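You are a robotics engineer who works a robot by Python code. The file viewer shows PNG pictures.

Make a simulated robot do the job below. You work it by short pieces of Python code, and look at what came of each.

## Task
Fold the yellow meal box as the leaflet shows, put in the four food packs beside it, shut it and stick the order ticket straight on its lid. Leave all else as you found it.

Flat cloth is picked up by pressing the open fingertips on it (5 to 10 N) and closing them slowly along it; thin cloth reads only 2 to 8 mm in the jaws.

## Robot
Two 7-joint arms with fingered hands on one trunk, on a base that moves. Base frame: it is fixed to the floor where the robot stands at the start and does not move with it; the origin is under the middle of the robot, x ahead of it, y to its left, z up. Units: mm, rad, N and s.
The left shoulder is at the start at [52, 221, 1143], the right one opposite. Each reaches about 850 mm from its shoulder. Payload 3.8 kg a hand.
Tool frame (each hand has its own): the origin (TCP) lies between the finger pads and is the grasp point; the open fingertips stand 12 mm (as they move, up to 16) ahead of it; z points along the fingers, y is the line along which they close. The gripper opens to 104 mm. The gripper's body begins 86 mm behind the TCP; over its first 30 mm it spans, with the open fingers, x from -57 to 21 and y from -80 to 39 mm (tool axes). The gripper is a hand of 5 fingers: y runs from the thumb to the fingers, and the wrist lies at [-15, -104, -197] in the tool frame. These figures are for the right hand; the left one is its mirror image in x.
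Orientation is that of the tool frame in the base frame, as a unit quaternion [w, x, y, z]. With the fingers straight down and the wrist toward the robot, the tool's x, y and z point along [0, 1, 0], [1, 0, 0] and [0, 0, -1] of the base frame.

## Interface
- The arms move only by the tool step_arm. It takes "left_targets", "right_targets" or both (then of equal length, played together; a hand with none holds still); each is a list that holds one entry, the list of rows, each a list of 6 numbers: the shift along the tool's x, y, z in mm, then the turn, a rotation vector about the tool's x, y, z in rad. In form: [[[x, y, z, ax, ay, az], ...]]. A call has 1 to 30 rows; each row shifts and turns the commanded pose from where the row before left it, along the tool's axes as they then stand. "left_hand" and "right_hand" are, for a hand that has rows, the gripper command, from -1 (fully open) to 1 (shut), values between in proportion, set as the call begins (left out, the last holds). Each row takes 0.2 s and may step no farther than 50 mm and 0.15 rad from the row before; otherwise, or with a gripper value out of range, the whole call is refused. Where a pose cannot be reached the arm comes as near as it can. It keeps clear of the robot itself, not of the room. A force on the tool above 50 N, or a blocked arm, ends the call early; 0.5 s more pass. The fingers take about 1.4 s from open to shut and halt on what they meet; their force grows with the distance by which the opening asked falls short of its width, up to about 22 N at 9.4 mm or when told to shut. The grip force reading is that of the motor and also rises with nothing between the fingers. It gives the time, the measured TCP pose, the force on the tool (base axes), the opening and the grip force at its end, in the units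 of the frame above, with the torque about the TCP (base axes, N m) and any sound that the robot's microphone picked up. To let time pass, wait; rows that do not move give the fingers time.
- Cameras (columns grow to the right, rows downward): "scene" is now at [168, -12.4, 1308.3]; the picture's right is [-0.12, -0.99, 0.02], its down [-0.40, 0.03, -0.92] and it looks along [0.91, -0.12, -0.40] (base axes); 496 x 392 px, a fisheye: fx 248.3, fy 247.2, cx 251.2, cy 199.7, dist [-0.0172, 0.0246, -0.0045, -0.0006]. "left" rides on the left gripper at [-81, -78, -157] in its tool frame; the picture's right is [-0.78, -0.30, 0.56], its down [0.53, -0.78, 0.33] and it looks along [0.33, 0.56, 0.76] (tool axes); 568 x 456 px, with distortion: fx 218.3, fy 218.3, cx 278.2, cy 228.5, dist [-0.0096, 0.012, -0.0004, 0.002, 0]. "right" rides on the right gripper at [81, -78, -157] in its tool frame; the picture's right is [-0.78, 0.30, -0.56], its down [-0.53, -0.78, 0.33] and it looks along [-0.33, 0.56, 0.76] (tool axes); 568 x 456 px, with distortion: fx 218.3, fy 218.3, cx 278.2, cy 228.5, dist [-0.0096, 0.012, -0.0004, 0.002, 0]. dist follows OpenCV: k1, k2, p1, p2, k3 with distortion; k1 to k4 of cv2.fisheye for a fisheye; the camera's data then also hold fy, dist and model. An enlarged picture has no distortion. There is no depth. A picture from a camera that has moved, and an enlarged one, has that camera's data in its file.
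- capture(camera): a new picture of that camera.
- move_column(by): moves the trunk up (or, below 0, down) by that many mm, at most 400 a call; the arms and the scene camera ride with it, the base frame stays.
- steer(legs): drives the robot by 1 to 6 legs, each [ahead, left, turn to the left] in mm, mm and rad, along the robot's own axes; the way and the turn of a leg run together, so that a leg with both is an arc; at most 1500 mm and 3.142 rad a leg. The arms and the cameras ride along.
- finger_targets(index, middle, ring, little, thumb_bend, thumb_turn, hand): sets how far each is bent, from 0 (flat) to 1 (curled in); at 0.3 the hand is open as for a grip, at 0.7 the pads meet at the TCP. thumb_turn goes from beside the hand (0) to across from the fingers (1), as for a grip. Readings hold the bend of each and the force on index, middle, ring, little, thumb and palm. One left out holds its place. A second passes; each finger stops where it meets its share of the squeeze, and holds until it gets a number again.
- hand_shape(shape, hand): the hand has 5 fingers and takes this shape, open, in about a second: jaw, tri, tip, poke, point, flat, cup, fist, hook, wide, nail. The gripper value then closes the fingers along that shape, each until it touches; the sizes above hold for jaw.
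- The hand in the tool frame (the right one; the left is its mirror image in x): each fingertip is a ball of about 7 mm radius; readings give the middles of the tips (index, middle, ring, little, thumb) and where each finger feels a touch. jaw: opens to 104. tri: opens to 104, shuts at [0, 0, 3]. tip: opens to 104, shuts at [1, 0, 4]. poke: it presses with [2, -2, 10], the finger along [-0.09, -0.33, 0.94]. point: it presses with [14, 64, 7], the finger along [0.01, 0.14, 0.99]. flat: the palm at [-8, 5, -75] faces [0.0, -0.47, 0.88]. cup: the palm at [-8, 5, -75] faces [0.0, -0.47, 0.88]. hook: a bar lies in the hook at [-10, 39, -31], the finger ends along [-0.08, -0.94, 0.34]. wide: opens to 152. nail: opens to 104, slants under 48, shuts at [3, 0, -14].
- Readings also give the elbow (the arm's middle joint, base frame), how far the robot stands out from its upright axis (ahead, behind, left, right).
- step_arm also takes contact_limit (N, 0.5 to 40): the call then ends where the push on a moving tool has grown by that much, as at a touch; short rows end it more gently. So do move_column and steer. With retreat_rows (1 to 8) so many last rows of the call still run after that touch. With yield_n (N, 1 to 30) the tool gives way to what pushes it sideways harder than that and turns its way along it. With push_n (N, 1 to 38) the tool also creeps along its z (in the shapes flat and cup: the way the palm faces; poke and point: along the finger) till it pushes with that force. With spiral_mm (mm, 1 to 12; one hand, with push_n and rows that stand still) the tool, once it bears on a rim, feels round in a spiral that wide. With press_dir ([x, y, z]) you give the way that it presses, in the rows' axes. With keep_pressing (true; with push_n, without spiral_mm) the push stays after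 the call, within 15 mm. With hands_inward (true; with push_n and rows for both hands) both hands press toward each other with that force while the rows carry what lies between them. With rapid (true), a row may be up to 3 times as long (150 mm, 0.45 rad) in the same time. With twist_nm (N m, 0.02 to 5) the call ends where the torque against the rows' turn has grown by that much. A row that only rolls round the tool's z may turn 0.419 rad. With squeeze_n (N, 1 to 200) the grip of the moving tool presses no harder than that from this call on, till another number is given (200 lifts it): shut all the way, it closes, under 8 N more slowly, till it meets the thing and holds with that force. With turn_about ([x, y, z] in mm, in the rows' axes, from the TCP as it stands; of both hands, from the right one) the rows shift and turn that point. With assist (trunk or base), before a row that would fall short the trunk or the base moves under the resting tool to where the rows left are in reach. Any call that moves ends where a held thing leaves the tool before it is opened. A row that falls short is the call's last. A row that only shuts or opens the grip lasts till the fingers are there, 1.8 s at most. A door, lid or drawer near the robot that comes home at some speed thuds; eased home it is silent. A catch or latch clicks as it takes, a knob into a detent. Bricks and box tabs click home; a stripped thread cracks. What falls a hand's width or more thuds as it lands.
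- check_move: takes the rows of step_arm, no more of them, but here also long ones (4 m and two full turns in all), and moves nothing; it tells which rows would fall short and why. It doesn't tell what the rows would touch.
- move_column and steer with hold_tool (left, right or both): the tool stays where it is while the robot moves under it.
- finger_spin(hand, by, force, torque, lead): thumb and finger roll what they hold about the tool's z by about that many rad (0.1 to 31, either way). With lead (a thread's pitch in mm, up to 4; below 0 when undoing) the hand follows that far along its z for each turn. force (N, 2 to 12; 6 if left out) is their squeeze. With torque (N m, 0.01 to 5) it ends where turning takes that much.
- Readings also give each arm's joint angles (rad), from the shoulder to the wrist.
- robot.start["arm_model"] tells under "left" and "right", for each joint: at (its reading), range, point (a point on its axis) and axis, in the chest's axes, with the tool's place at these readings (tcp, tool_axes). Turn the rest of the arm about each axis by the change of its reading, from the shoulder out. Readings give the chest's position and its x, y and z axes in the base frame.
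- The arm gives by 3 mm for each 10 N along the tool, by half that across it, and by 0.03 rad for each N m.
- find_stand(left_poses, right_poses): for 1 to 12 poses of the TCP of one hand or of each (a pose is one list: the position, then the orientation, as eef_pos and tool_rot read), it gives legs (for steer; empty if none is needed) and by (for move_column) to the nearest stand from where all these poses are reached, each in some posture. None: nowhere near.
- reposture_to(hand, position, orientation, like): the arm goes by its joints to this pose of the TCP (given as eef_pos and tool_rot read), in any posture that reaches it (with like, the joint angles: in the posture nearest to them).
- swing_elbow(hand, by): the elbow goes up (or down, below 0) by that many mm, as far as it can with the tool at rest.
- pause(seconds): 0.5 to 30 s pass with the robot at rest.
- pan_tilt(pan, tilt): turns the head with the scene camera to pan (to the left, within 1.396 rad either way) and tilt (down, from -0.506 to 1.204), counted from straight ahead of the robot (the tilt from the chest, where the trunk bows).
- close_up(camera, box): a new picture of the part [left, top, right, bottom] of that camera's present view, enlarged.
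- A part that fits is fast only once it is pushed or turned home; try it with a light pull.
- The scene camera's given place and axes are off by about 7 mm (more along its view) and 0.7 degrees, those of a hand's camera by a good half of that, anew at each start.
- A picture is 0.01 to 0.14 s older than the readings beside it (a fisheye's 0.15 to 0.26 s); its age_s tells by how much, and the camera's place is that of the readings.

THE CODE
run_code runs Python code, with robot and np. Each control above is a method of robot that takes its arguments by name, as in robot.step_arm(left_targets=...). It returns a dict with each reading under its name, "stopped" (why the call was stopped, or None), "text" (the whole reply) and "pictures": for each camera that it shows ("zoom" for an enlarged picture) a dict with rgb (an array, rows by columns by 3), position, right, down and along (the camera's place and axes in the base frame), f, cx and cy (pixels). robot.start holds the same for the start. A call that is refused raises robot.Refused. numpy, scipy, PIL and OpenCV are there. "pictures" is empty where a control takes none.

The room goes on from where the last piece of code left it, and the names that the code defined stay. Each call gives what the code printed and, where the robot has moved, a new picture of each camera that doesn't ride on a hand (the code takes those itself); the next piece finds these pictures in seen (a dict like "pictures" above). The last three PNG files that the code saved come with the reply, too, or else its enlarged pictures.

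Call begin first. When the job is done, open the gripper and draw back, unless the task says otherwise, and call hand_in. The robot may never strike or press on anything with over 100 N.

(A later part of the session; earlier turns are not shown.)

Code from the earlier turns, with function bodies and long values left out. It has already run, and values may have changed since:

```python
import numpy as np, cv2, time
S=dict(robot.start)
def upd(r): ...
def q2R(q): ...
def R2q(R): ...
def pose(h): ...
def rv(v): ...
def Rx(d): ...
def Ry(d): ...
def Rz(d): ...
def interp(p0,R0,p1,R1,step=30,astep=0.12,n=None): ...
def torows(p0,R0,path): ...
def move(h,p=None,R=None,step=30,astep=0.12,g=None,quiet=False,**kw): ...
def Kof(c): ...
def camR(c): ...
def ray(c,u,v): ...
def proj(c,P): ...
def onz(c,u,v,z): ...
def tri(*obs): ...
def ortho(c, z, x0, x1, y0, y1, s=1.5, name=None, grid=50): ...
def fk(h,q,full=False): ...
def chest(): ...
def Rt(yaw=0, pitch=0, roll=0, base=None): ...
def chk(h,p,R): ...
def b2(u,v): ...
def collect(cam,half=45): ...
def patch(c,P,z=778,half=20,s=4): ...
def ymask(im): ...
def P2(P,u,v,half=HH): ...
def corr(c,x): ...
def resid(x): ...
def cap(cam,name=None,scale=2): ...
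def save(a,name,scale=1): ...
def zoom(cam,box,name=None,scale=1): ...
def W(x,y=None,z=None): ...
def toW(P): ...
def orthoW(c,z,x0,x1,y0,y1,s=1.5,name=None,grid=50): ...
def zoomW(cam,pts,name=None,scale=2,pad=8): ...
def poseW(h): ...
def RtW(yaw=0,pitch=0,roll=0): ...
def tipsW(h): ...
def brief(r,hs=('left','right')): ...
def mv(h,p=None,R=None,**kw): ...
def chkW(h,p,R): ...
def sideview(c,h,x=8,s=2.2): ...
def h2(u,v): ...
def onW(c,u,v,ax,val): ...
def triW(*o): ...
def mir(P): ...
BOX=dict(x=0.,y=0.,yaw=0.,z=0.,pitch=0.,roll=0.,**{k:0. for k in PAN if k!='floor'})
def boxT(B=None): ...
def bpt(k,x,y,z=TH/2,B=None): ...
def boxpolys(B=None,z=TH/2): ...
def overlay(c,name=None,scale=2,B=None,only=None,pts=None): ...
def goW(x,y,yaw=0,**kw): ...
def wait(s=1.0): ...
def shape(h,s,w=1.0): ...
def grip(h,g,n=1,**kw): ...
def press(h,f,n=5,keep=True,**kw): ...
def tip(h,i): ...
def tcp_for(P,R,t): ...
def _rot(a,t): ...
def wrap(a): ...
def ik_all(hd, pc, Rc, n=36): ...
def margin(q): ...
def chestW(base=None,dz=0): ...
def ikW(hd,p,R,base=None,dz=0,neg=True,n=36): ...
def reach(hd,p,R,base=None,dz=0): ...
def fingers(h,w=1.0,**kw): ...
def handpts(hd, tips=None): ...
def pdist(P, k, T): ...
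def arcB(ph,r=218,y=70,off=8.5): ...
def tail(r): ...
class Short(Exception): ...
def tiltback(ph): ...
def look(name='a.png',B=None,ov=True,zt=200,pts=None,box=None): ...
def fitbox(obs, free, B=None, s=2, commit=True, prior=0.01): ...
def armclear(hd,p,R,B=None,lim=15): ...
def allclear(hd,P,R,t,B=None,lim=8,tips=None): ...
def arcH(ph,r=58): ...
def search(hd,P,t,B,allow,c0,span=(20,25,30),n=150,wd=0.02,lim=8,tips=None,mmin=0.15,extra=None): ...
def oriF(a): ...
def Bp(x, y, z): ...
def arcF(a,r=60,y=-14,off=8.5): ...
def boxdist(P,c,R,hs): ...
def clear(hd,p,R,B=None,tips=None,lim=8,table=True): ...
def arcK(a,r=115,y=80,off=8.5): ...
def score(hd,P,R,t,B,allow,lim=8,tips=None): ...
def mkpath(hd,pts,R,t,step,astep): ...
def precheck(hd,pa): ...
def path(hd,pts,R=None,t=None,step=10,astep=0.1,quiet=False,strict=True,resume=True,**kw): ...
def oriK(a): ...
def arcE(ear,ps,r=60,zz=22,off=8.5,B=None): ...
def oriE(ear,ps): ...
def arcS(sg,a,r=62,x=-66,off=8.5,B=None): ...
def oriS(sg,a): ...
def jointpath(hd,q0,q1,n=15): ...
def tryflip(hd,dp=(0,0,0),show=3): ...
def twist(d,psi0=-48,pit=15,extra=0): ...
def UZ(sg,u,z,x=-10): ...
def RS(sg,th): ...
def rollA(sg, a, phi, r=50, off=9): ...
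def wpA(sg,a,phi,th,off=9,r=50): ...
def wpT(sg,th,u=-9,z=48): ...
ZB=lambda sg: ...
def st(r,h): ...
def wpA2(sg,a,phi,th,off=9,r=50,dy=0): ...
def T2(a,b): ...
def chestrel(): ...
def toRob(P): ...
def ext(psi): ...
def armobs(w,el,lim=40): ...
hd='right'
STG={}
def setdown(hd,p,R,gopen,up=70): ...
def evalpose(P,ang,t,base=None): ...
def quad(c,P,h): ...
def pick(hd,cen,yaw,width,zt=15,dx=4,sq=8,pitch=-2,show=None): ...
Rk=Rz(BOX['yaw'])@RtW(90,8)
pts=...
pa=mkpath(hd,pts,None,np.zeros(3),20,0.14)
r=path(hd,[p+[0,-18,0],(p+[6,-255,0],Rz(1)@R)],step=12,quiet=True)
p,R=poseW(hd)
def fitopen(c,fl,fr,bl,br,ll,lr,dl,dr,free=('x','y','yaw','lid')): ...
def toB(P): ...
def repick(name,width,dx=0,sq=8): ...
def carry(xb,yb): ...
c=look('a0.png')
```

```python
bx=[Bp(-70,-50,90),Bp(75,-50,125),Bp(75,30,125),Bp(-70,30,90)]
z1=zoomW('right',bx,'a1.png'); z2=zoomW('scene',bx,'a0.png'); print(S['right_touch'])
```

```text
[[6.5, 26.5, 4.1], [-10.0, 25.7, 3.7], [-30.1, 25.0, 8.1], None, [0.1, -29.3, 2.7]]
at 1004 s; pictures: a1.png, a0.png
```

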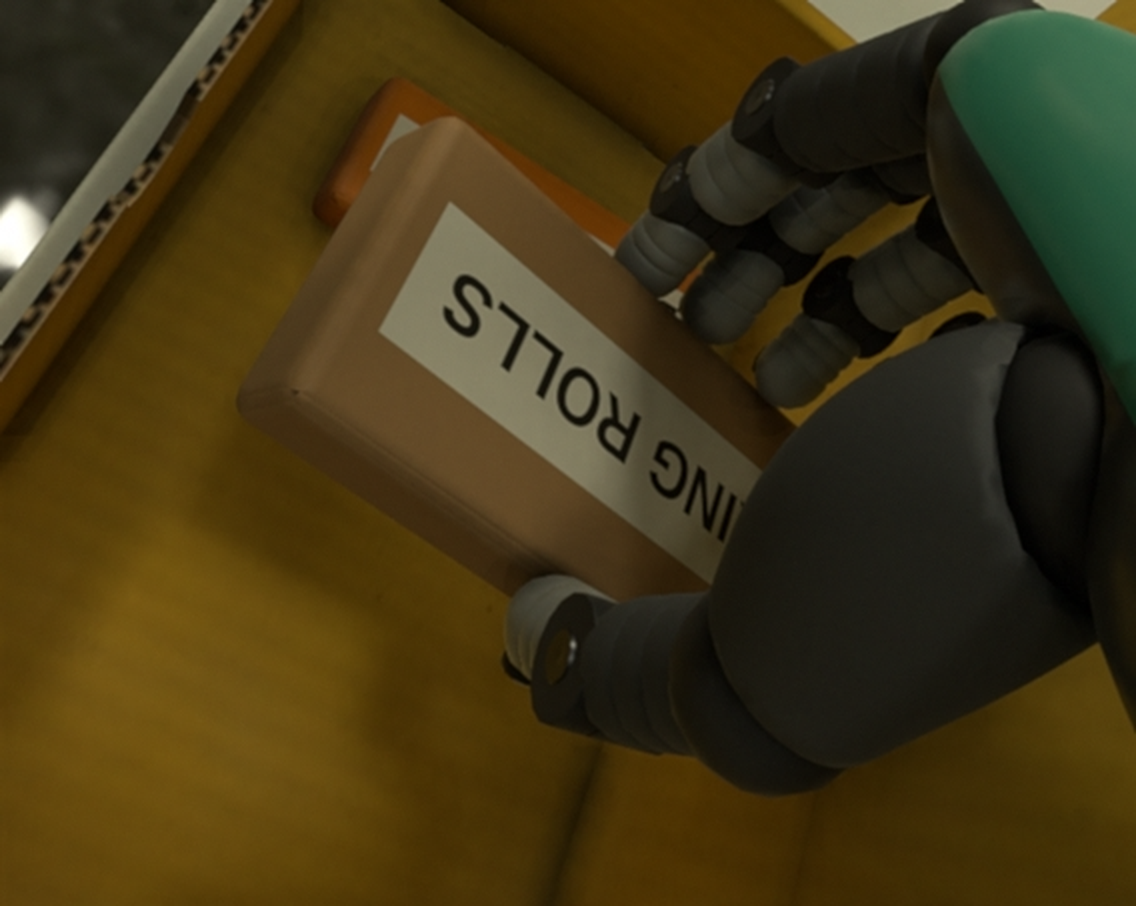

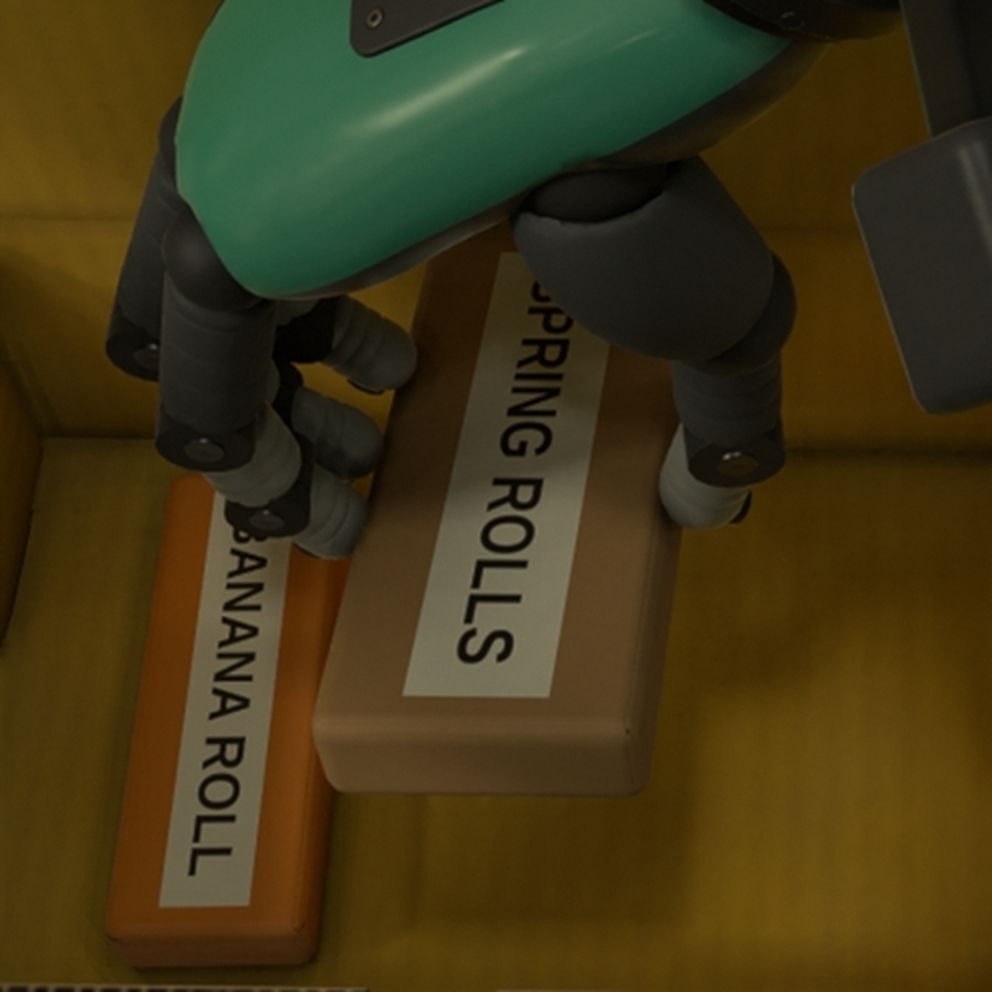

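```python
r=path(hd,[Bp(1,-10,60),Bp(1,-10,20.5)],step=8,quiet=True); st(r,hd)
r=path(hd,[Bp(1,19,19.5)],step=5,quiet=True); st(r,hd)
r=path(hd,[Bp(1,19,14)],step=2,contact_limit=2.5,quiet=True)
r=grip(hd,1-2*(53+7)/104,4); st(r,hd)
p,R=poseW(hd); path(hd,[p+[0,0,25],p+[-5,0,105],p+[-25,-130,115]],step=15,quiet=True)
c=look('a0.png',ov=False,box=[Bp(-100,-140,0),Bp(100,140,80),Bp(-100,140,80),Bp(100,-140,80)])
```

```text
t=1006.5 F [-0.6 -2.3 15.8] ff [3.8, 0.9, 12.9, 0.1, 9.2, 0.0] y [29.8, 29.1, 24.1, 27.1, -36.2] None []
t=1008.2 F [ 0.2 -6.4 22.2] ff [3.1, 17.9, 0.7, 0.0, 10.1, 0.0] y [28.5, 26.2, 25.3, 27.1, -37.8] None []
t=1009.1 stopped=stopped in row 2 (right hand): the force on the tool changed by as much as was asked; the commanded pose now lies on the row's line, as far along as the tool got ['right_touch: [[5.2, 25.2, 4.7], [-10.0, 31.4, 2.1], [-26.4, 21.1, -0.4], -, [0.8, -30.5, 2.8]]', "stopped in row 2 (right hand): the force on the tool changed by as much as was asked; the commanded pose now lies on the row's line, as far along as the tool got"]
 right pW=[-24.6 216.1  22.8] z=[ 0.02 -0.01 -1.  ] y=[-0.01  1.   -0.01] F=[-0.3 -0.1  1.8] w=48.1 ff=[4.3, 2.7, 1.9, 0.0, 8.1, 0.0]
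  pt [-24.6 216.1  22.8] q [0.723, 0.49, -0.962, 1.962, 0.967, -1.237, -0.339]
t=1011.2 F [-0.1  0.1  1.1] ff [0.0, 1.6, 0.0, 0.0, 0.0, 0.0] y [35.6, 35.9, 33.6, 32.9, -40.6] None []
at 1015 s; pictures: scene, a0.png
```

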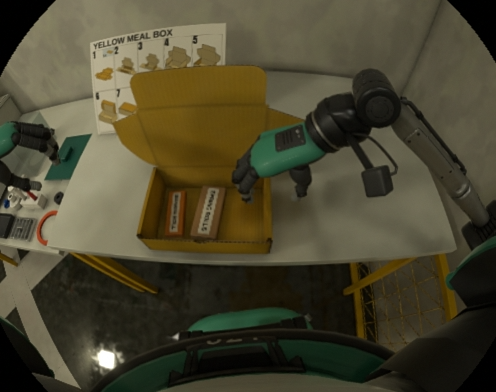

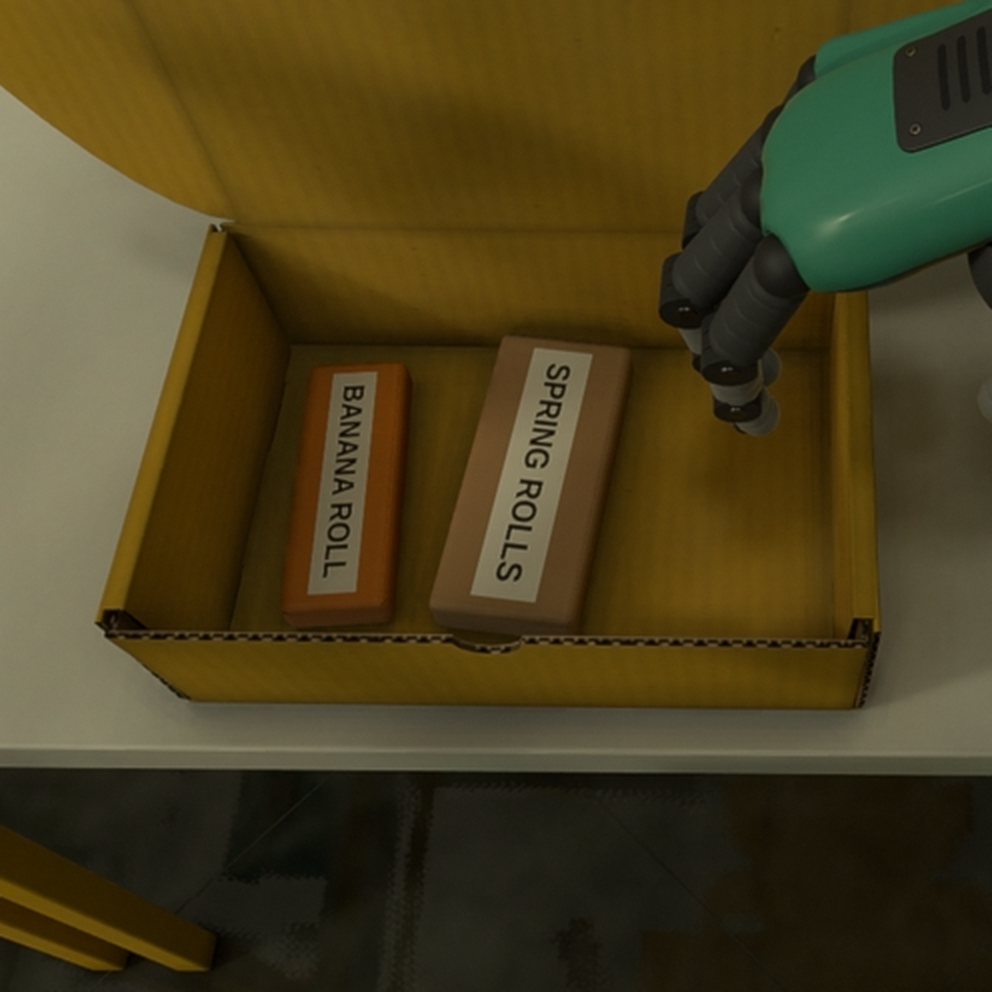

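```python
obs=[(c,'front',-156,120,110,634),(c,'front',-156,-120,871,646),(c,'floor',-78.5,123.5,186,701,0),(c,'floor',-78.5,-123.5,863,710,0),(c,'back',157,120,221,229)]
fitbox(obs,['x','y','yaw'])
print('banana',[toB(onW(c,*h2(u,v),2,22)).round() for u,v in ((314,365),(409,364),(391,612),(282,610))])
print('spring',[toB(onW(c,*h2(u,v),2,23)).round() for u,v in ((502,336),(632,348),(579,620),(430,606))])
```

```text
{'x': -27.6, 'y': 211.2, 'yaw': 0.8} res [0.4 1.4 2.2 1.  0.6]
banana [array([56., 97., 22.]), array([57., 59., 22.]), array([-51.,  49.,  22.]), array([-51.,  89.,  22.])]
spring [array([71., 22., 23.]), array([ 66., -32.,  23.]), array([-53., -20.,  23.]), array([-49.,  35.,  23.])]
at 1015 s; pictures: none, as the robot has not moved
```

```python
Rn=Rz(BOX['yaw'])@RtW(90,4)
path(hd,[(Bp(0,-58,110),Rn)],step=20,g=0.75,quiet=True); wait(0.5); print(S['right_fingertips'])
p=Bp(6,-58,19); print(clear(hd,p,Rn,lim=8))
r=path(hd,[Bp(6,-58,95),Bp(6,-58,40)],step=15,quiet=True)
r=path(hd,[p],step=5,contact_limit=3,quiet=True)
if not r['stopped']:
    r=path(hd,[Bp(6,-29,19)],step=4,quiet=True); st(r,hd)
p,R=poseW(hd); path(hd,[p+[0,-8,3],p+[-5,-12,100],p+[-25,-130,115]],step=15,quiet=True)
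c=look('a0.png',ov=False,box=[Bp(-100,-140,0),Bp(100,140,80),Bp(-100,140,80),Bp(100,-140,80)])
```

```text
[[5.7, 12.7, 3.9], [-11.0, 13.5, 3.7], [-27.8, 13.6, 1.3], [-41.9, 15.9, -11.9], [0.2, -14.4, 2.9]]
{'floor/f0d': 6, 'floor/f1d': 6, 'floor/thd': 5, 'inR/thp': 6, 'inR/thd': 7, 'table/thd': 8}
t=1020.1 stopped=stopped in row 5 (right hand): the force on the tool changed by as much as was asked; the commanded pose now lies on the row's line, as far along as the tool got ['right_touch: [-, [-11.4, 30.5, 1.5], -, -, -]', "stopped in row 5 (right hand): the force on the tool changed by as much as was asked; the commanded pose now lies on the row's line, as far along as the tool got"]
 right pW=[-19.8 154.8  23.3] z=[-0.    0.07 -1.  ] y=[-0.01  1.    0.07] F=[ 0.2 -0.4  0.6] w=12.1 ff=[0.0, 1.4, 0.0, 0.0, 0.0, 0.0]
  pt [-19.8 154.8  23.3] q [0.569, 0.688, -0.794, 2.063, 1.134, -1.164, -0.501]
at 1024 s; pictures: scene, a0.png
```

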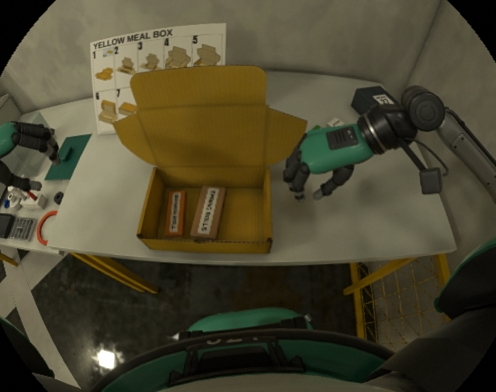

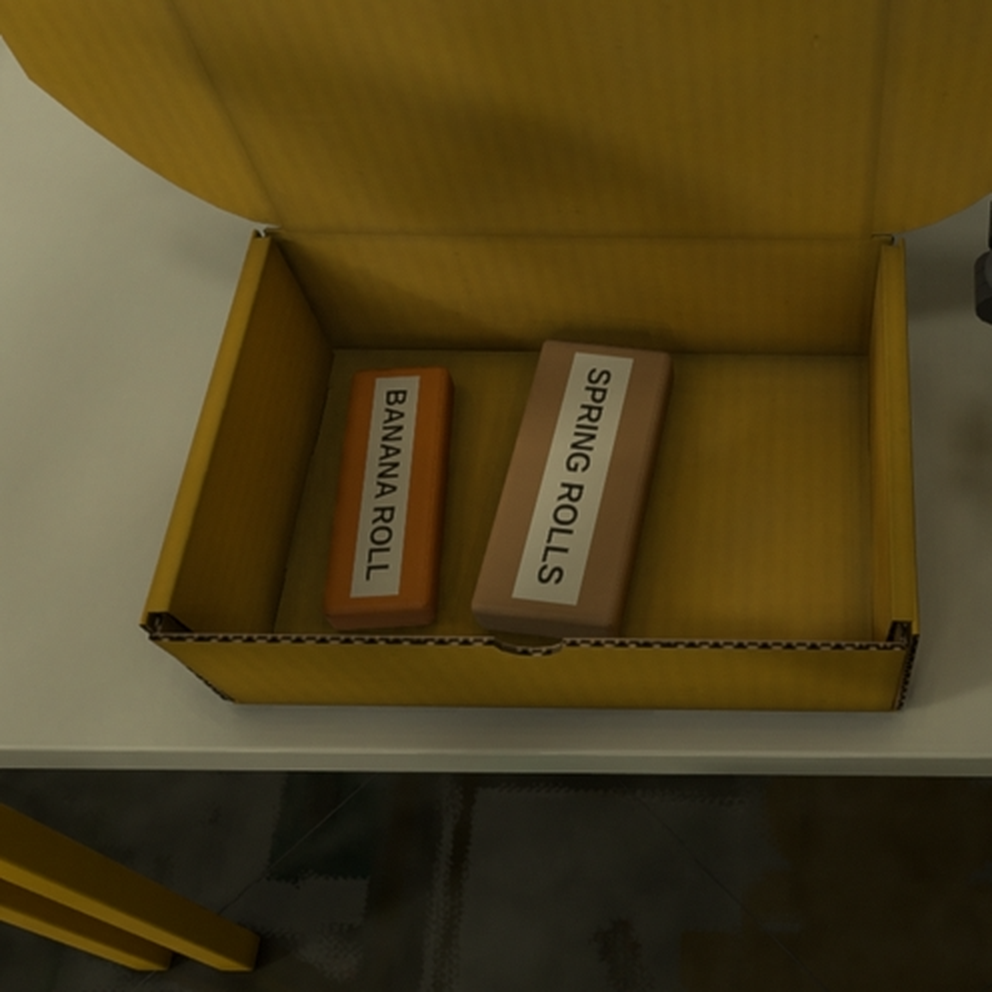

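```python
fingers(hd,1.5,index=0.35,middle=0.35,ring=0.35,little=0.3,thumb_bend=0.05)
tp=np.array(S[hd+'_fingertips'],float); tk=(tp[0]+tp[1])/2; Rn=Rz(BOX['yaw'])@RtW(90,0)
for y in (-48,-14): print(clear(hd,tcp_for(Bp(9,y,15),Rn,tk),Rn,lim=6))
path(hd,[(Bp(0,-50,125),Rn),Bp(9,-48,100),Bp(9,-48,36)],t=tk,step=15,quiet=True)
r=path(hd,[Bp(9,-48,15)],t=tk,step=5,contact_limit=3,quiet=True)
if not r['stopped']:
    r=path(hd,[Bp(9,-15,15)],t=tk,step=4,quiet=True); st(r,hd)
p,R=poseW(hd); path(hd,[p+[0,-10,3],p+[-5,-12,100],p+[-25,-110,115]],step=15,quiet=True)
c=look('a0.png',ov=False,box=[Bp(-100,-140,0),Bp(100,140,80),Bp(-100,140,80),Bp(100,-140,80)])
```

```text
right [0.36, 0.4, 0.38, 0.33, 0.0, 0.95] [[6.1, 51.9, 4.6], [-11.0, 45.8, 4.7], [-27.6, 49.0, 1.0], [-43.2, 54.9, -18.1], [-10.1, -75.2, -6.8]]
{'floor/f0d': 5, 'floor/f1d': 5}
{'floor/f0d': 5, 'floor/f1d': 5, 'beR/thp': -3, 'beR/thd': -2, 'sideR/thp': -12, 'sideR/thd': -11, 'stripR/thp': -8, 'stripR/thd': -7, 'inR/thp': -6, 'inR/thd': -5}
t=1033.4 F [-0.1 -0.3  1.1] ff [0.0, 0.0, 0.0, 0.0, 1.2, 0.2] y [51.9, 52.5, 53.3, 56.6, -73.0] None []
at 1037 s; pictures: scene, a0.png
```

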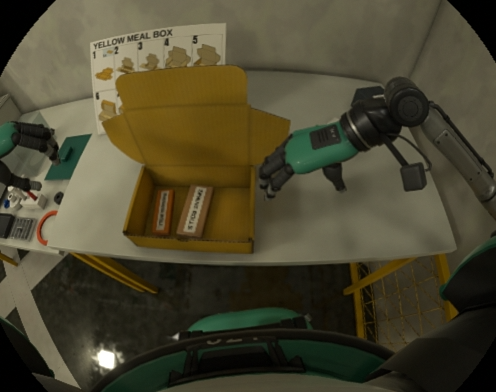

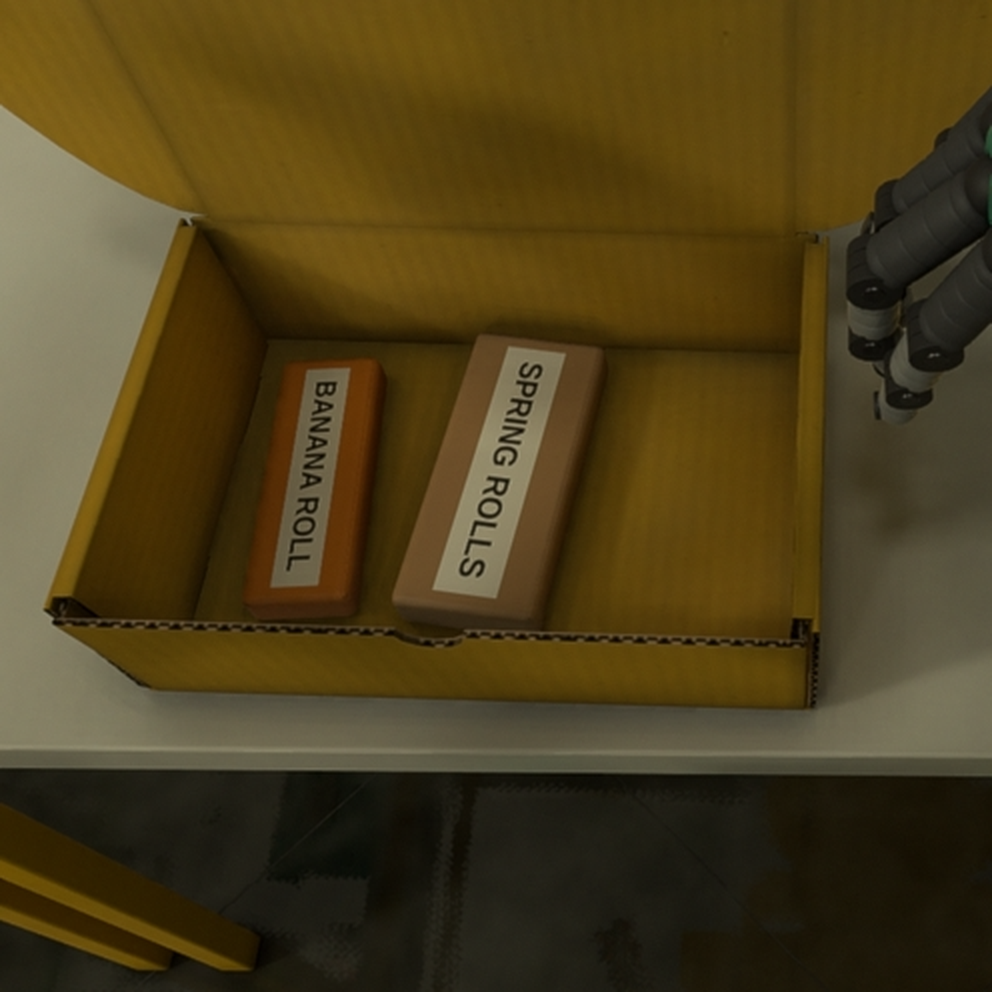

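```python
obs=[(c,'front',-156,120,57,620),(c,'front',-156,-120,811,644),(c,'floor',-78.5,123.5,143,688,0),(c,'floor',-78.5,-123.5,812,709,0),(c,'back',157,120,191,219),(c,'back',157,-120,820,237)]
fitbox(obs,['x','y','yaw'])
print('spring',[toB(onW(c,*h2(u,v),2,23)).round() for u,v in ((479,334),(607,348),(543,617),(392,600))])
path('right',[(np.array([40,-90,130.]),RtW(70,0))],step=25,astep=0.14,quiet=True)
shape('right','jaw',0)
fingers('left',1.0,index=0.45,middle=0.45,ring=0.45,little=0.4,thumb_bend=0.45)
tp=np.array(S['left_fingertips'],float); tk=(tp[0]+tp[1])/2; Rn=Rz(BOX['yaw'])@RtW(-90,-15)
for y in (-45,-14):
    p=tcp_for(Bp(8,y,14),Rn,tk); print(clear('left',p,Rn,lim=8),[toB(p+Rn@a).round() for a in tp],reach('left',p,Rn))
pts=[(np.array([-70,380,170.]),RtW(-70,5)),(Bp(-15,20,135),Rn),Bp(8,-45,110),Bp(8,-45,40)]
pa=mkpath('left',pts,None,tk,20,0.14); print([clear('left',a,b,lim=8) for a,b in pa if clear('left',a,b,lim=8)],precheck('left',pa))
```

```text
{'x': -24.7, 'y': 242.2, 'yaw': -0.2} res [1.  2.3 3.3 0.1 1.5 1.8]
spring [array([70., 20., 23.]), array([ 65., -34.,  23.]), array([-55., -23.,  23.]), array([-50.,  33.,  23.])]
right jaw [[5.9, 59.3, 3.2], [-11.6, 59.3, 4.1], [-26.4, 58.8, 0.7], [-43.6, 56.6, -19.0], [0.7, -59.4, 1.2]]
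left [0.45, 0.45, 0.45, 0.41, 0.44, 1.0] [[-6.2, 40.3, 3.8], [11.6, 40.9, 4.2], [26.5, 39.7, 0.9], [42.9, 46.4, -14.0], [1.1, -40.0, 2.6]]
{'floor/f0d': 4, 'floor/f1d': 4, 'floor/f2d': 7, 'table/f0d': 7, 'table/f1d': 7} [array([ -1., -45.,  14.]), array([ 17., -45.,  14.]), array([ 32., -45.,  17.]), array([ 48., -55.,  30.]), array([ 6., 32., 36.])] D=406 wrist=[ -4. 285. 246.] m=0.60 q=[ 1.14  0.71 -1.28  1.91  1.36 -1.31 -0.64] el=[-215.  538.  243.]
{'floor/f0d': 4, 'floor/f1d': 4, 'floor/f2d': 7, 'table/f0d': 7, 'table/f1d': 7} [array([ -1., -14.,  14.]), array([ 17., -14.,  14.]), array([ 32., -14.,  17.]), array([ 48., -24.,  30.]), array([ 6., 63., 36.])] D=404 wrist=[ -4. 316. 246.] m=0.59 q=[ 1.14  0.79 -1.27  1.92  1.4  -1.29 -0.71] el=[-230.  555.  252.]
[] every row is in reach
at 1042 s; pictures: scene
```

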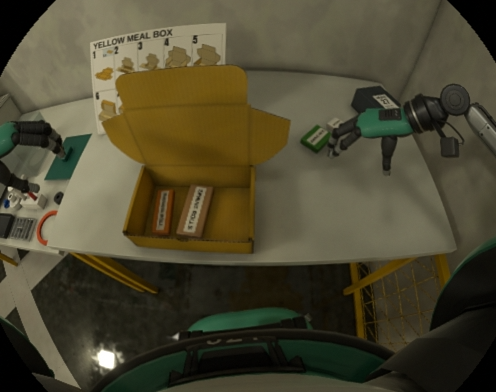

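```python
path('left',pts,t=tk,step=20,astep=0.14,quiet=True)
r=path('left',[Bp(8,-45,14)],t=tk,step=5,contact_limit=3,quiet=True)
if not r['stopped']:
    r=path('left',[Bp(8,-11,14)],t=tk,step=4,quiet=True); st(r,'left')
p,R=poseW('left'); path('left',[p+[0,-10,3],p+[-5,-12,100],p+[-30,60,125],(np.array([-80,470,200.]),RtW(-60,15))],step=18,astep=0.14,quiet=True)
c=look('a0.png',ov=False,box=[Bp(-100,-140,0),Bp(100,140,80),Bp(-100,140,80),Bp(100,-140,80)])
```

```text
t=1050.0 F [ 0.4 -1.5 -0.7] ff [0.3, 0.3, 0.0, 0.0, 0.1, 0.1] y [40.3, 39.6, 39.7, 46.4, -40.0] None []
at 1055 s; pictures: scene, a0.png
```

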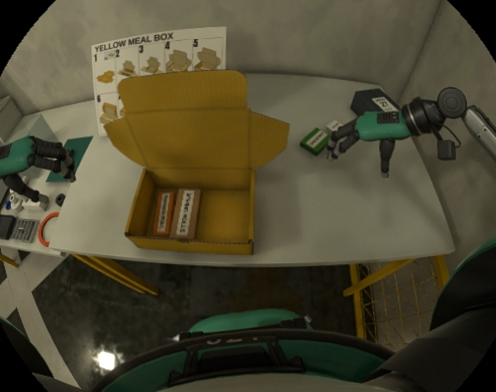

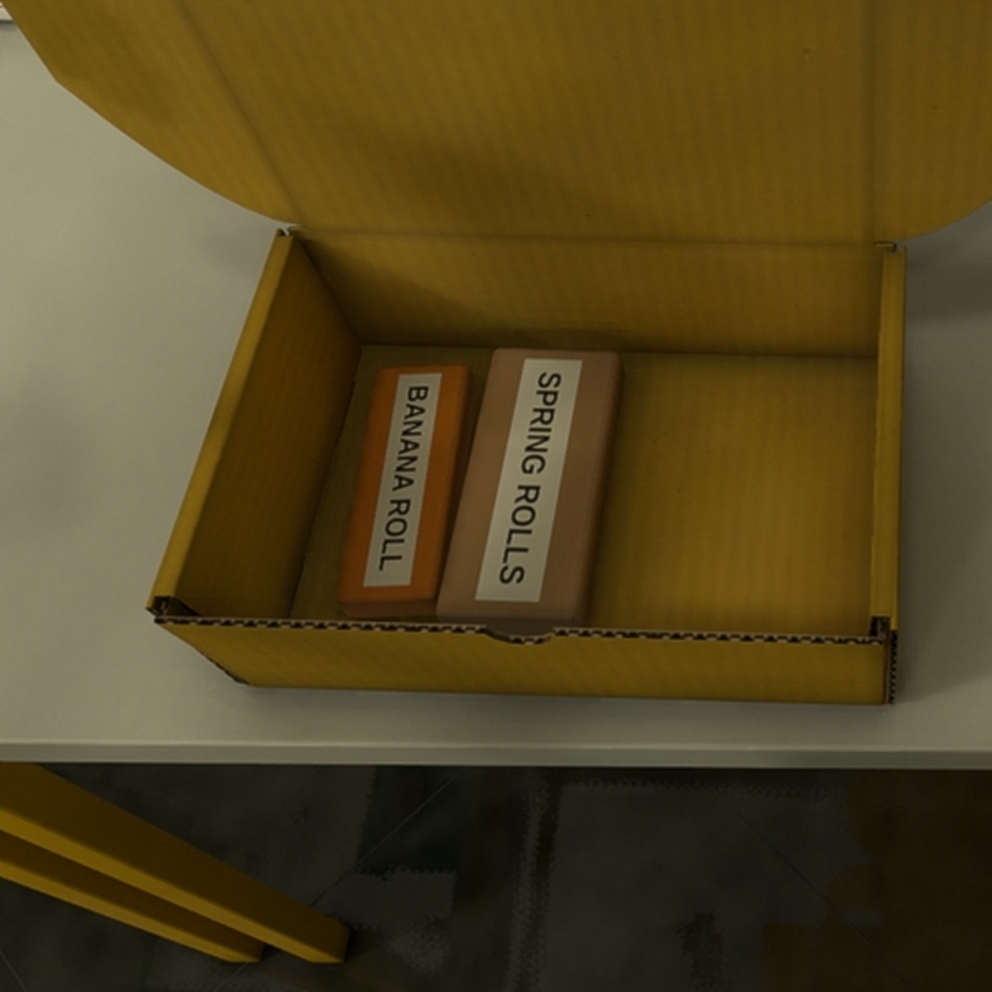

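```python
obs=[(c,'front',-156,120,157,619),(c,'front',-156,-120,888,638),(c,'floor',-78.5,123.5,245,685,0),(c,'floor',-78.5,-123.5,892,704,0),(c,'back',157,120,289,230),(c,'back',157,-120,896,246)]
fitbox(obs,['x','y','yaw'])
print('spring',[toB(onW(c,*h2(u,v),2,23)).round() for u,v in ((496,349),(622,352),(584,615),(438,612))])
repick('rice',56,dx=-2,sq=9)
def carry(xb,yb):
    Rp=Rz(BOX['yaw'])@RtW(90,-2)
    pts=[(np.array([70,-70,120.]),RtW(72,-2)),(np.array([-35,20,125.]),Rp),(Bp(min(xb,-12),-110,122),Rp),Bp(min(xb,0),yb,118),Bp(xb,yb,108)]
    pa=mkpath(hd,pts,None,np.zeros(3),20,0.14); bad=[clear(hd,a,b,lim=3) for a,b in pa if clear(hd,a,b,lim=3)]; print(bad)
    if bad: raise Short('clearance')
    path(hd,pts,step=25,astep=0.14,quiet=True); return Rp
Rp=carry(12,-53)
print(clear(hd,Bp(12,-53,18),Rp,lim=8))
c=look('a0.png',ov=False,box=[Bp(-100,-140,0),Bp(100,140,80),Bp(-100,140,80),Bp(100,-140,140)])
```

```text
{'x': -24.6, 'y': 242.5, 'yaw': -0.1} res [1.4 1.4 1.9 0.2 1.1 1.3]
spring [array([64., 49., 23.]), array([64., -5., 23.]), array([-55.,  -6.,  23.]), array([-56.,  49.,  23.])]
t=1061.8 F [0.4 0.6 0.7] ff [4.6, 3.0, 1.1, 0.2, 8.5, 0.0] y [33.3, 32.8, 31.3, 29.9, -35.4] None []
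w 52.0 F [-0.22, 0.01, -0.99]
[]
{'floor/f0d': 3, 'floor/f1d': 4, 'floor/f2d': 7, 'floor/thd': 6, 'lid/palm': 7, 'inR/thp': 5, 'inR/thd': 6, 'table/f0d': 6, 'table/f1d': 7}
at 1069 s; pictures: scene, a0.png
```

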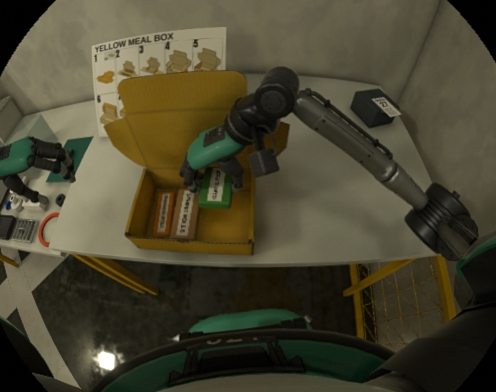

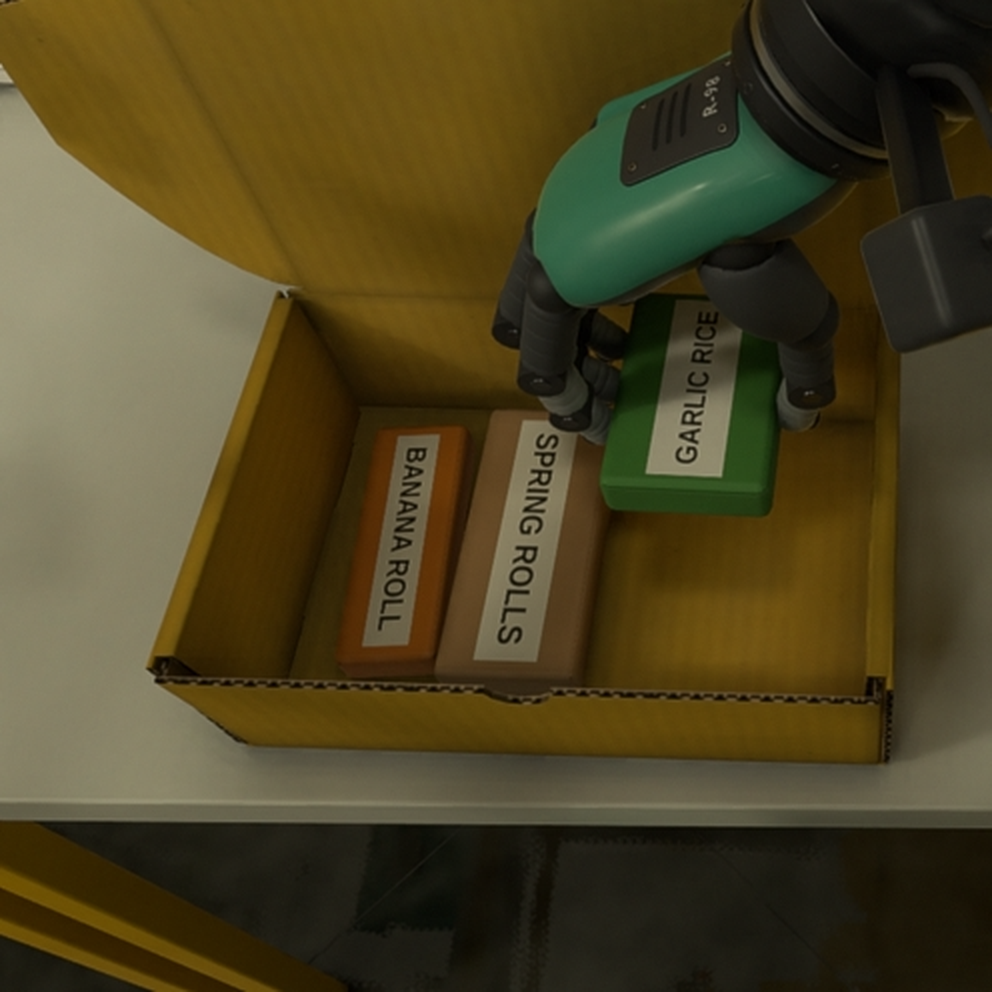

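```python
r=path(hd,[Bp(12,-54,40)],step=10,quiet=True); st(r,hd)
r=path(hd,[Bp(12,-54,14)],step=3,contact_limit=3,quiet=True)
p,R=poseW(hd)
if p[2]<24:
    r=grip(hd,1-2*(54+8)/104,4); st(r,hd)
    path(hd,[p+[0,0,22],p+[-8,2,100],p+[-35,-120,115]],step=15,quiet=True)
c=look('a0.png',ov=False,box=[Bp(-100,-140,0),Bp(100,140,80),Bp(-100,140,80),Bp(100,-140,80)])
```

```text
t=1071.3 F [-0.5  0.3 -0.7] ff [4.9, 3.1, 0.9, 0.2, 8.9, 0.0] y [33.3, 32.8, 33.2, 29.1, -34.9] None []
t=1073.3 stopped=stopped in row 8 (right hand): the force on the tool changed by as much as was asked; the commanded pose now lies on the row's line, as far along as the tool got ['right_touch: [[5.4, 28.7, 3.9], [-10.4, 28.3, 3.2], [-27.5, 28.4, 0.5], -, [-0.1, -30.3, 3.6]]', "stopped in row 8 (right hand): the force on the tool changed by as much as was asked; the commanded pose now lies on the row's line, as far along as the tool got"]
 right pW=[-11.4 188.7  25.4] z=[-0.   -0.04 -1.  ] y=[ 0.    1.   -0.04] F=[-0.  -0.6 -0.2] w=52.2 ff=[4.4, 3.1, 1.2, 0.1, 8.7, 0.0]
  pt [-11.4 188.7  25.4] q [0.705, 0.545, -0.918, 1.95, 1.025, -1.257, -0.384]
at 1073 s; pictures: scene, a0.png
```

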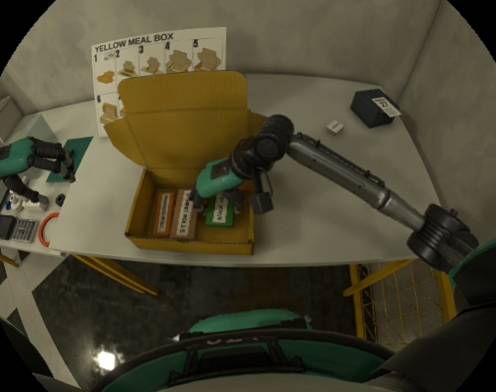

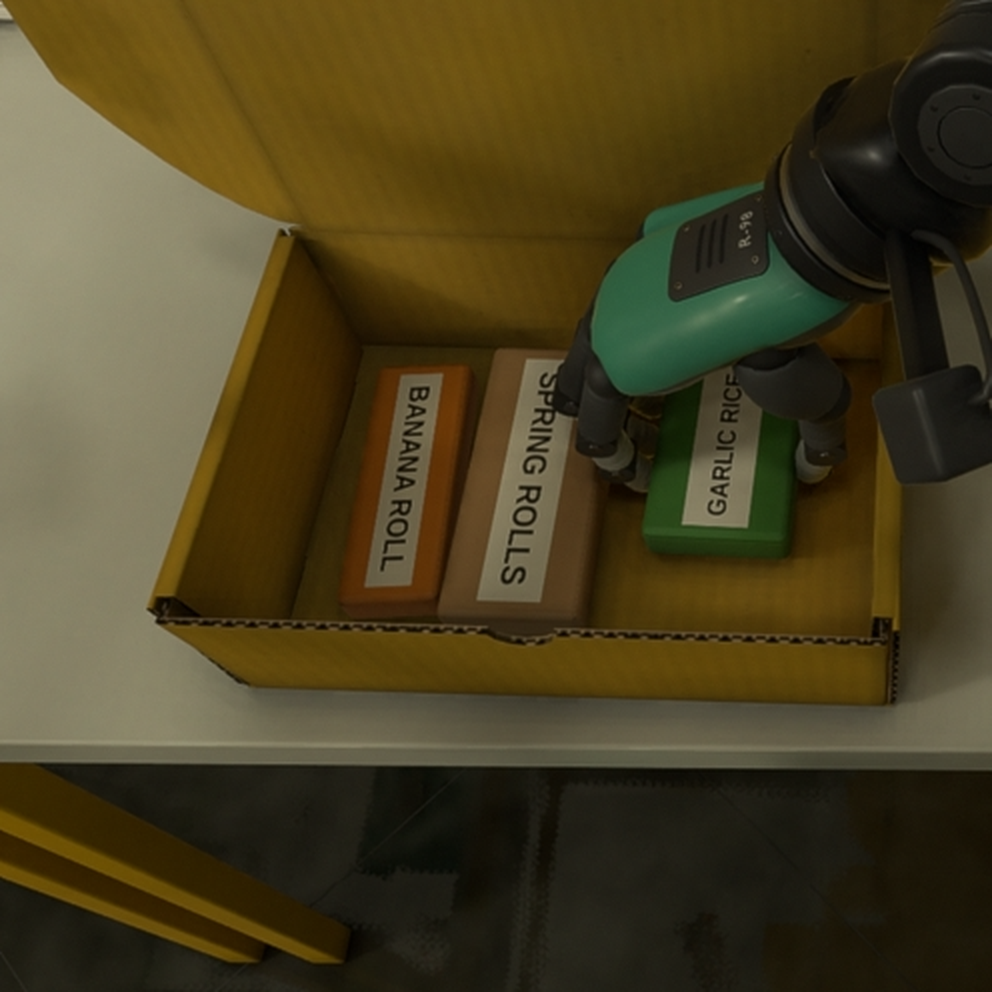

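```python
r=path(hd,[Bp(12,-59,26)],step=3,quiet=True); st(r,hd)
r=path(hd,[Bp(12,-59,14)],step=2,contact_limit=3,quiet=True)
p,R=poseW(hd)
if p[2]<21.5:
    r=grip(hd,1-2*(54+7)/104,4); st(r,hd)
    path(hd,[p+[0,1,22],p+[-8,4,100],p+[-35,-120,115]],step=15,quiet=True)
c=look('a0.png',ov=False,box=[Bp(-100,-140,0),Bp(100,140,80),Bp(-100,140,80),Bp(100,-140,80)])
```

```text
t=1073.9 F [-0.1 -0.2 -1.2] ff [4.5, 2.8, 1.2, 0.1, 8.5, 0.1] y [33.3, 32.9, 33.2, 29.1, -34.9] None []
t=1075.7 stopped=stopped in row 7 (right hand): the force on the tool changed by as much as was asked; the commanded pose now lies on the row's line, as far along as the tool got ['right_touch: [[5.9, 28.0, 3.9], [-9.9, 28.5, 3.5], [-25.9, 27.7, -0.1], -, [0.3, -30.0, 2.6]]', "stopped in row 7 (right hand): the force on the tool changed by as much as was asked; the commanded pose now lies on the row's line, as far along as the tool got"]
 right pW=[-12.3 184.5  18. ] z=[-0.   -0.04 -1.  ] y=[ 0.    1.   -0.04] F=[ 0.4  0.1 -0.6] w=51.8 ff=[4.5, 3.2, 1.2, 0.1, 8.6, 0.0]
  pt [-12.3 184.5  18. ] q [0.689, 0.559, -0.916, 1.95, 1.025, -1.239, -0.4]
t=1077.3 F [ 0.6 -0.2 -0.2] ff [0.0, 0.5, 0.0, 0.1, 0.0, 0.0] y [37.4, 39.2, 38.5, 34.8, -38.8] None []
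at 1081 s; pictures: scene, a0.png
```

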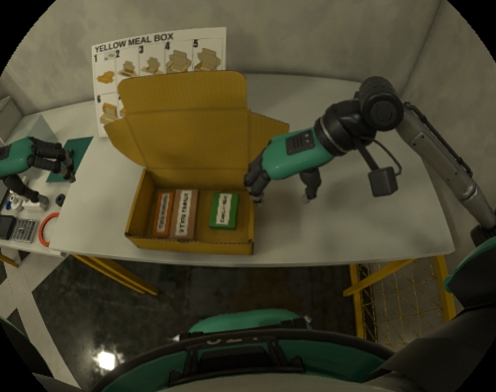

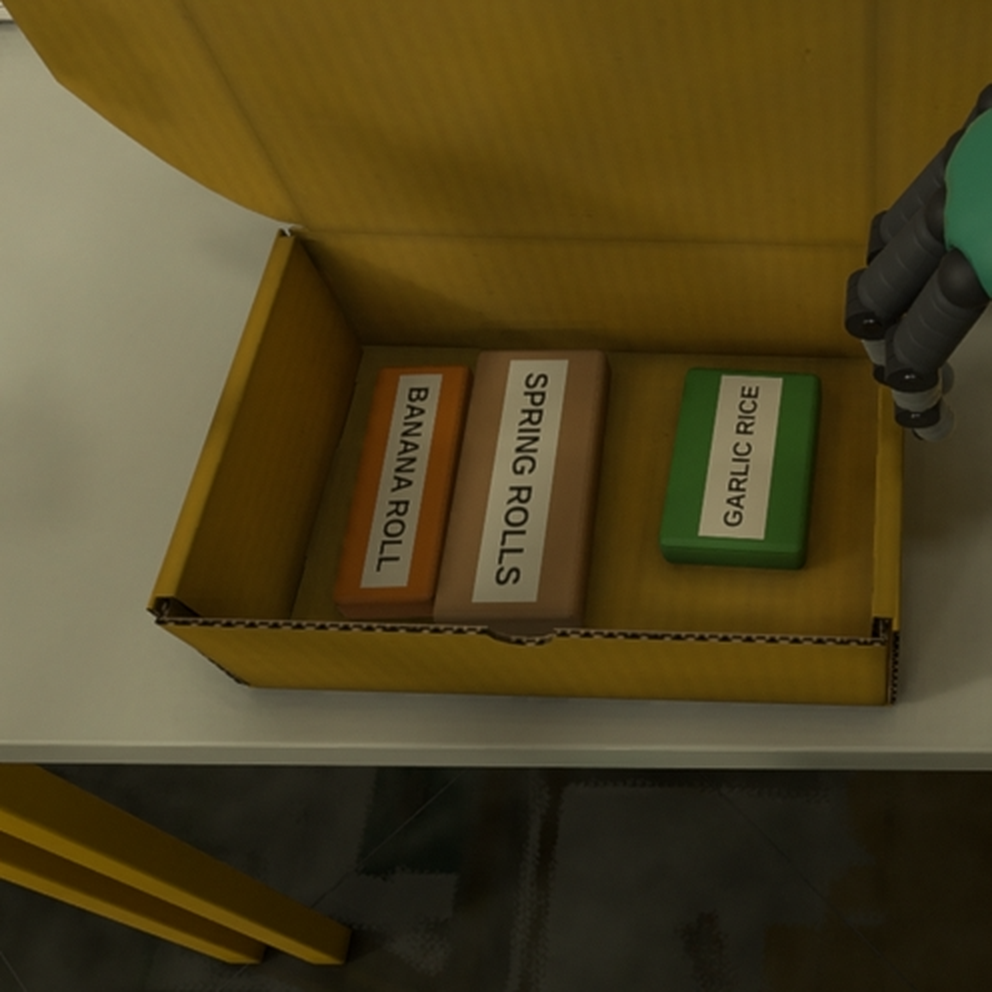

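```python
print('rice',[toB(onW(c,*h2(u,v),2,24)).round() for u,v in ((688,367),(822,374),(806,549),(660,541))])
fingers(hd,1.5,index=0.33,middle=0.33,ring=0.31,little=0.3,thumb_bend=0.15)
tp=np.array(S[hd+'_fingertips'],float); tk=tp[1].copy(); Rn=Rz(BOX['yaw'])@RtW(25,0)
for x in (-42,-18): 
    p=tcp_for(Bp(x,-60,15),Rn,tk); print(clear(hd,p,Rn,lim=8),[toB(p+Rn@a).round() for a in tp],reach(hd,p,Rn))
Rn=Rz(BOX['yaw'])@RtW(8,-4)
for x in (-42,-18): 
    p=tcp_for(Bp(x,-60,15),Rn,tk); print(clear(hd,p,Rn,lim=8),[toB(p+Rn@a).round() for a in tp],reach(hd,p,Rn))
```

```text
rice [array([ 57., -33.,  24.]), array([ 56., -90.,  24.]), array([-26., -88.,  24.]), array([-24., -31.,  24.])]
right [0.33, 0.33, 0.31, 0.31, 0.22, 0.99] [[5.9, 53.5, 4.3], [-11.1, 54.7, 4.4], [-26.7, 58.0, -0.2], [-42.5, 56.2, -18.5], [-4.8, -70.6, -3.5]]
{'floor/f0d': 5, 'floor/f1d': 5, 'front/palm': 7, 'stripR/f3p': 7, 'inR/f3p': 7, 'table/f1d': 8} [array([-50., -45.,  15.]), array([-42., -60.,  15.]), array([-32., -73.,  20.]), array([-27., -88.,  38.]), array([-158., -107.,   23.])] D=284 wrist=[-209.  112.  217.] m=0.12 q=[-0.41 -0.04 -0.74  2.39 -0.56 -1.34  0.21] el=[-449.  -89.  115.]
{'floor/f0d': 5, 'floor/f1d': 5, 'stripR/f3p': 7, 'inR/f3p': 7, 'table/f1d': 8} [array([-26., -45.,  15.]), array([-18., -60.,  15.]), array([ -8., -73.,  20.]), array([ -3., -88.,  38.]), array([-134., -107.,   23.])] D=294 wrist=[-185.  112.  217.] m=0.16 q=[-0.34 -0.08 -0.69  2.35 -0.5  -1.36  0.17] el=[-432.  -77.  107.]
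{'floor/f0d': 5, 'floor/f1d': 5} [array([-46., -43.,  15.]), array([-42., -60.,  15.]), array([-36., -75.,  19.]), array([-35., -91.,  38.]), array([-166.,  -71.,   32.])] D=315 wrist=[-209.  159.  227.] m=0.24 q=[-0.32 -0.15 -0.84  2.28 -0.78 -1.52  0.52] el=[-433.  -53.  111.]
{'floor/f0d': 5, 'floor/f1d': 5} [array([-22., -43.,  15.]), array([-18., -60.,  15.]), array([-12., -75.,  19.]), array([-11., -91.,  38.]), array([-142.,  -71.,   32.])] D=324 wrist=[-185.  159.  227.] m=0.27 q=[ 2.02  0.03 -2.26  2.24  0.91 -1.25  2.45] el=[-38. -35. 449.]
at 1084 s; pictures: scene
```

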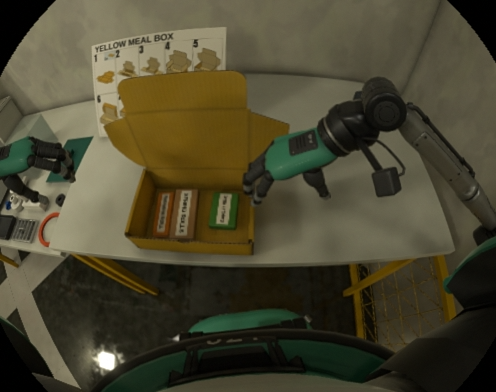

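```python
goW(-485,150,8,hold_tool='right')
Rn=Rz(BOX['yaw'])@RtW(0,-4)
pts=[(Bp(-20,-95,135),RtW(45,0)),(Bp(-42,-60,118),Rn),Bp(-42,-60,40)]
pa=mkpath(hd,pts,None,tk,20,0.14); bad=[clear(hd,a,b,lim=5) for a,b in pa if clear(hd,a,b,lim=5)]; print(bad)
assert not bad
path(hd,pts,t=tk,step=20,astep=0.14,quiet=True)
r=path(hd,[Bp(-42,-60,15)],t=tk,step=5,contact_limit=3,quiet=True)
if not r['stopped']:
    r=path(hd,[Bp(-18,-60,15)],t=tk,step=4,quiet=True); st(r,hd)
p,R=poseW(hd); path(hd,[p+[-10,0,3],p+[-12,0,105],(np.array([-30,40,135.]),RtW(60,5))],step=18,astep=0.14,quiet=True)
shape(hd,'jaw',0)
c=look('a0.png',ov=False,box=[Bp(-100,-140,0),Bp(100,140,80),Bp(-100,140,80),Bp(100,-140,80)])
```

```text
base [-483.1  148.8] 7.7 None []
[]
t=1093.4 F [-1.5  0.6  1.8] ff [0.1, 2.1, 0.0, 0.0, 0.0, 0.1] y [55.0, 54.5, 58.6, 56.2, -71.3] None []
right jaw [[6.4, 58.8, 3.4], [-11.2, 59.4, 3.9], [-27.2, 59.8, -0.3], [-42.5, 56.2, -18.5], [1.4, -59.5, 1.2]]
at 1098 s; pictures: scene, a0.png
```

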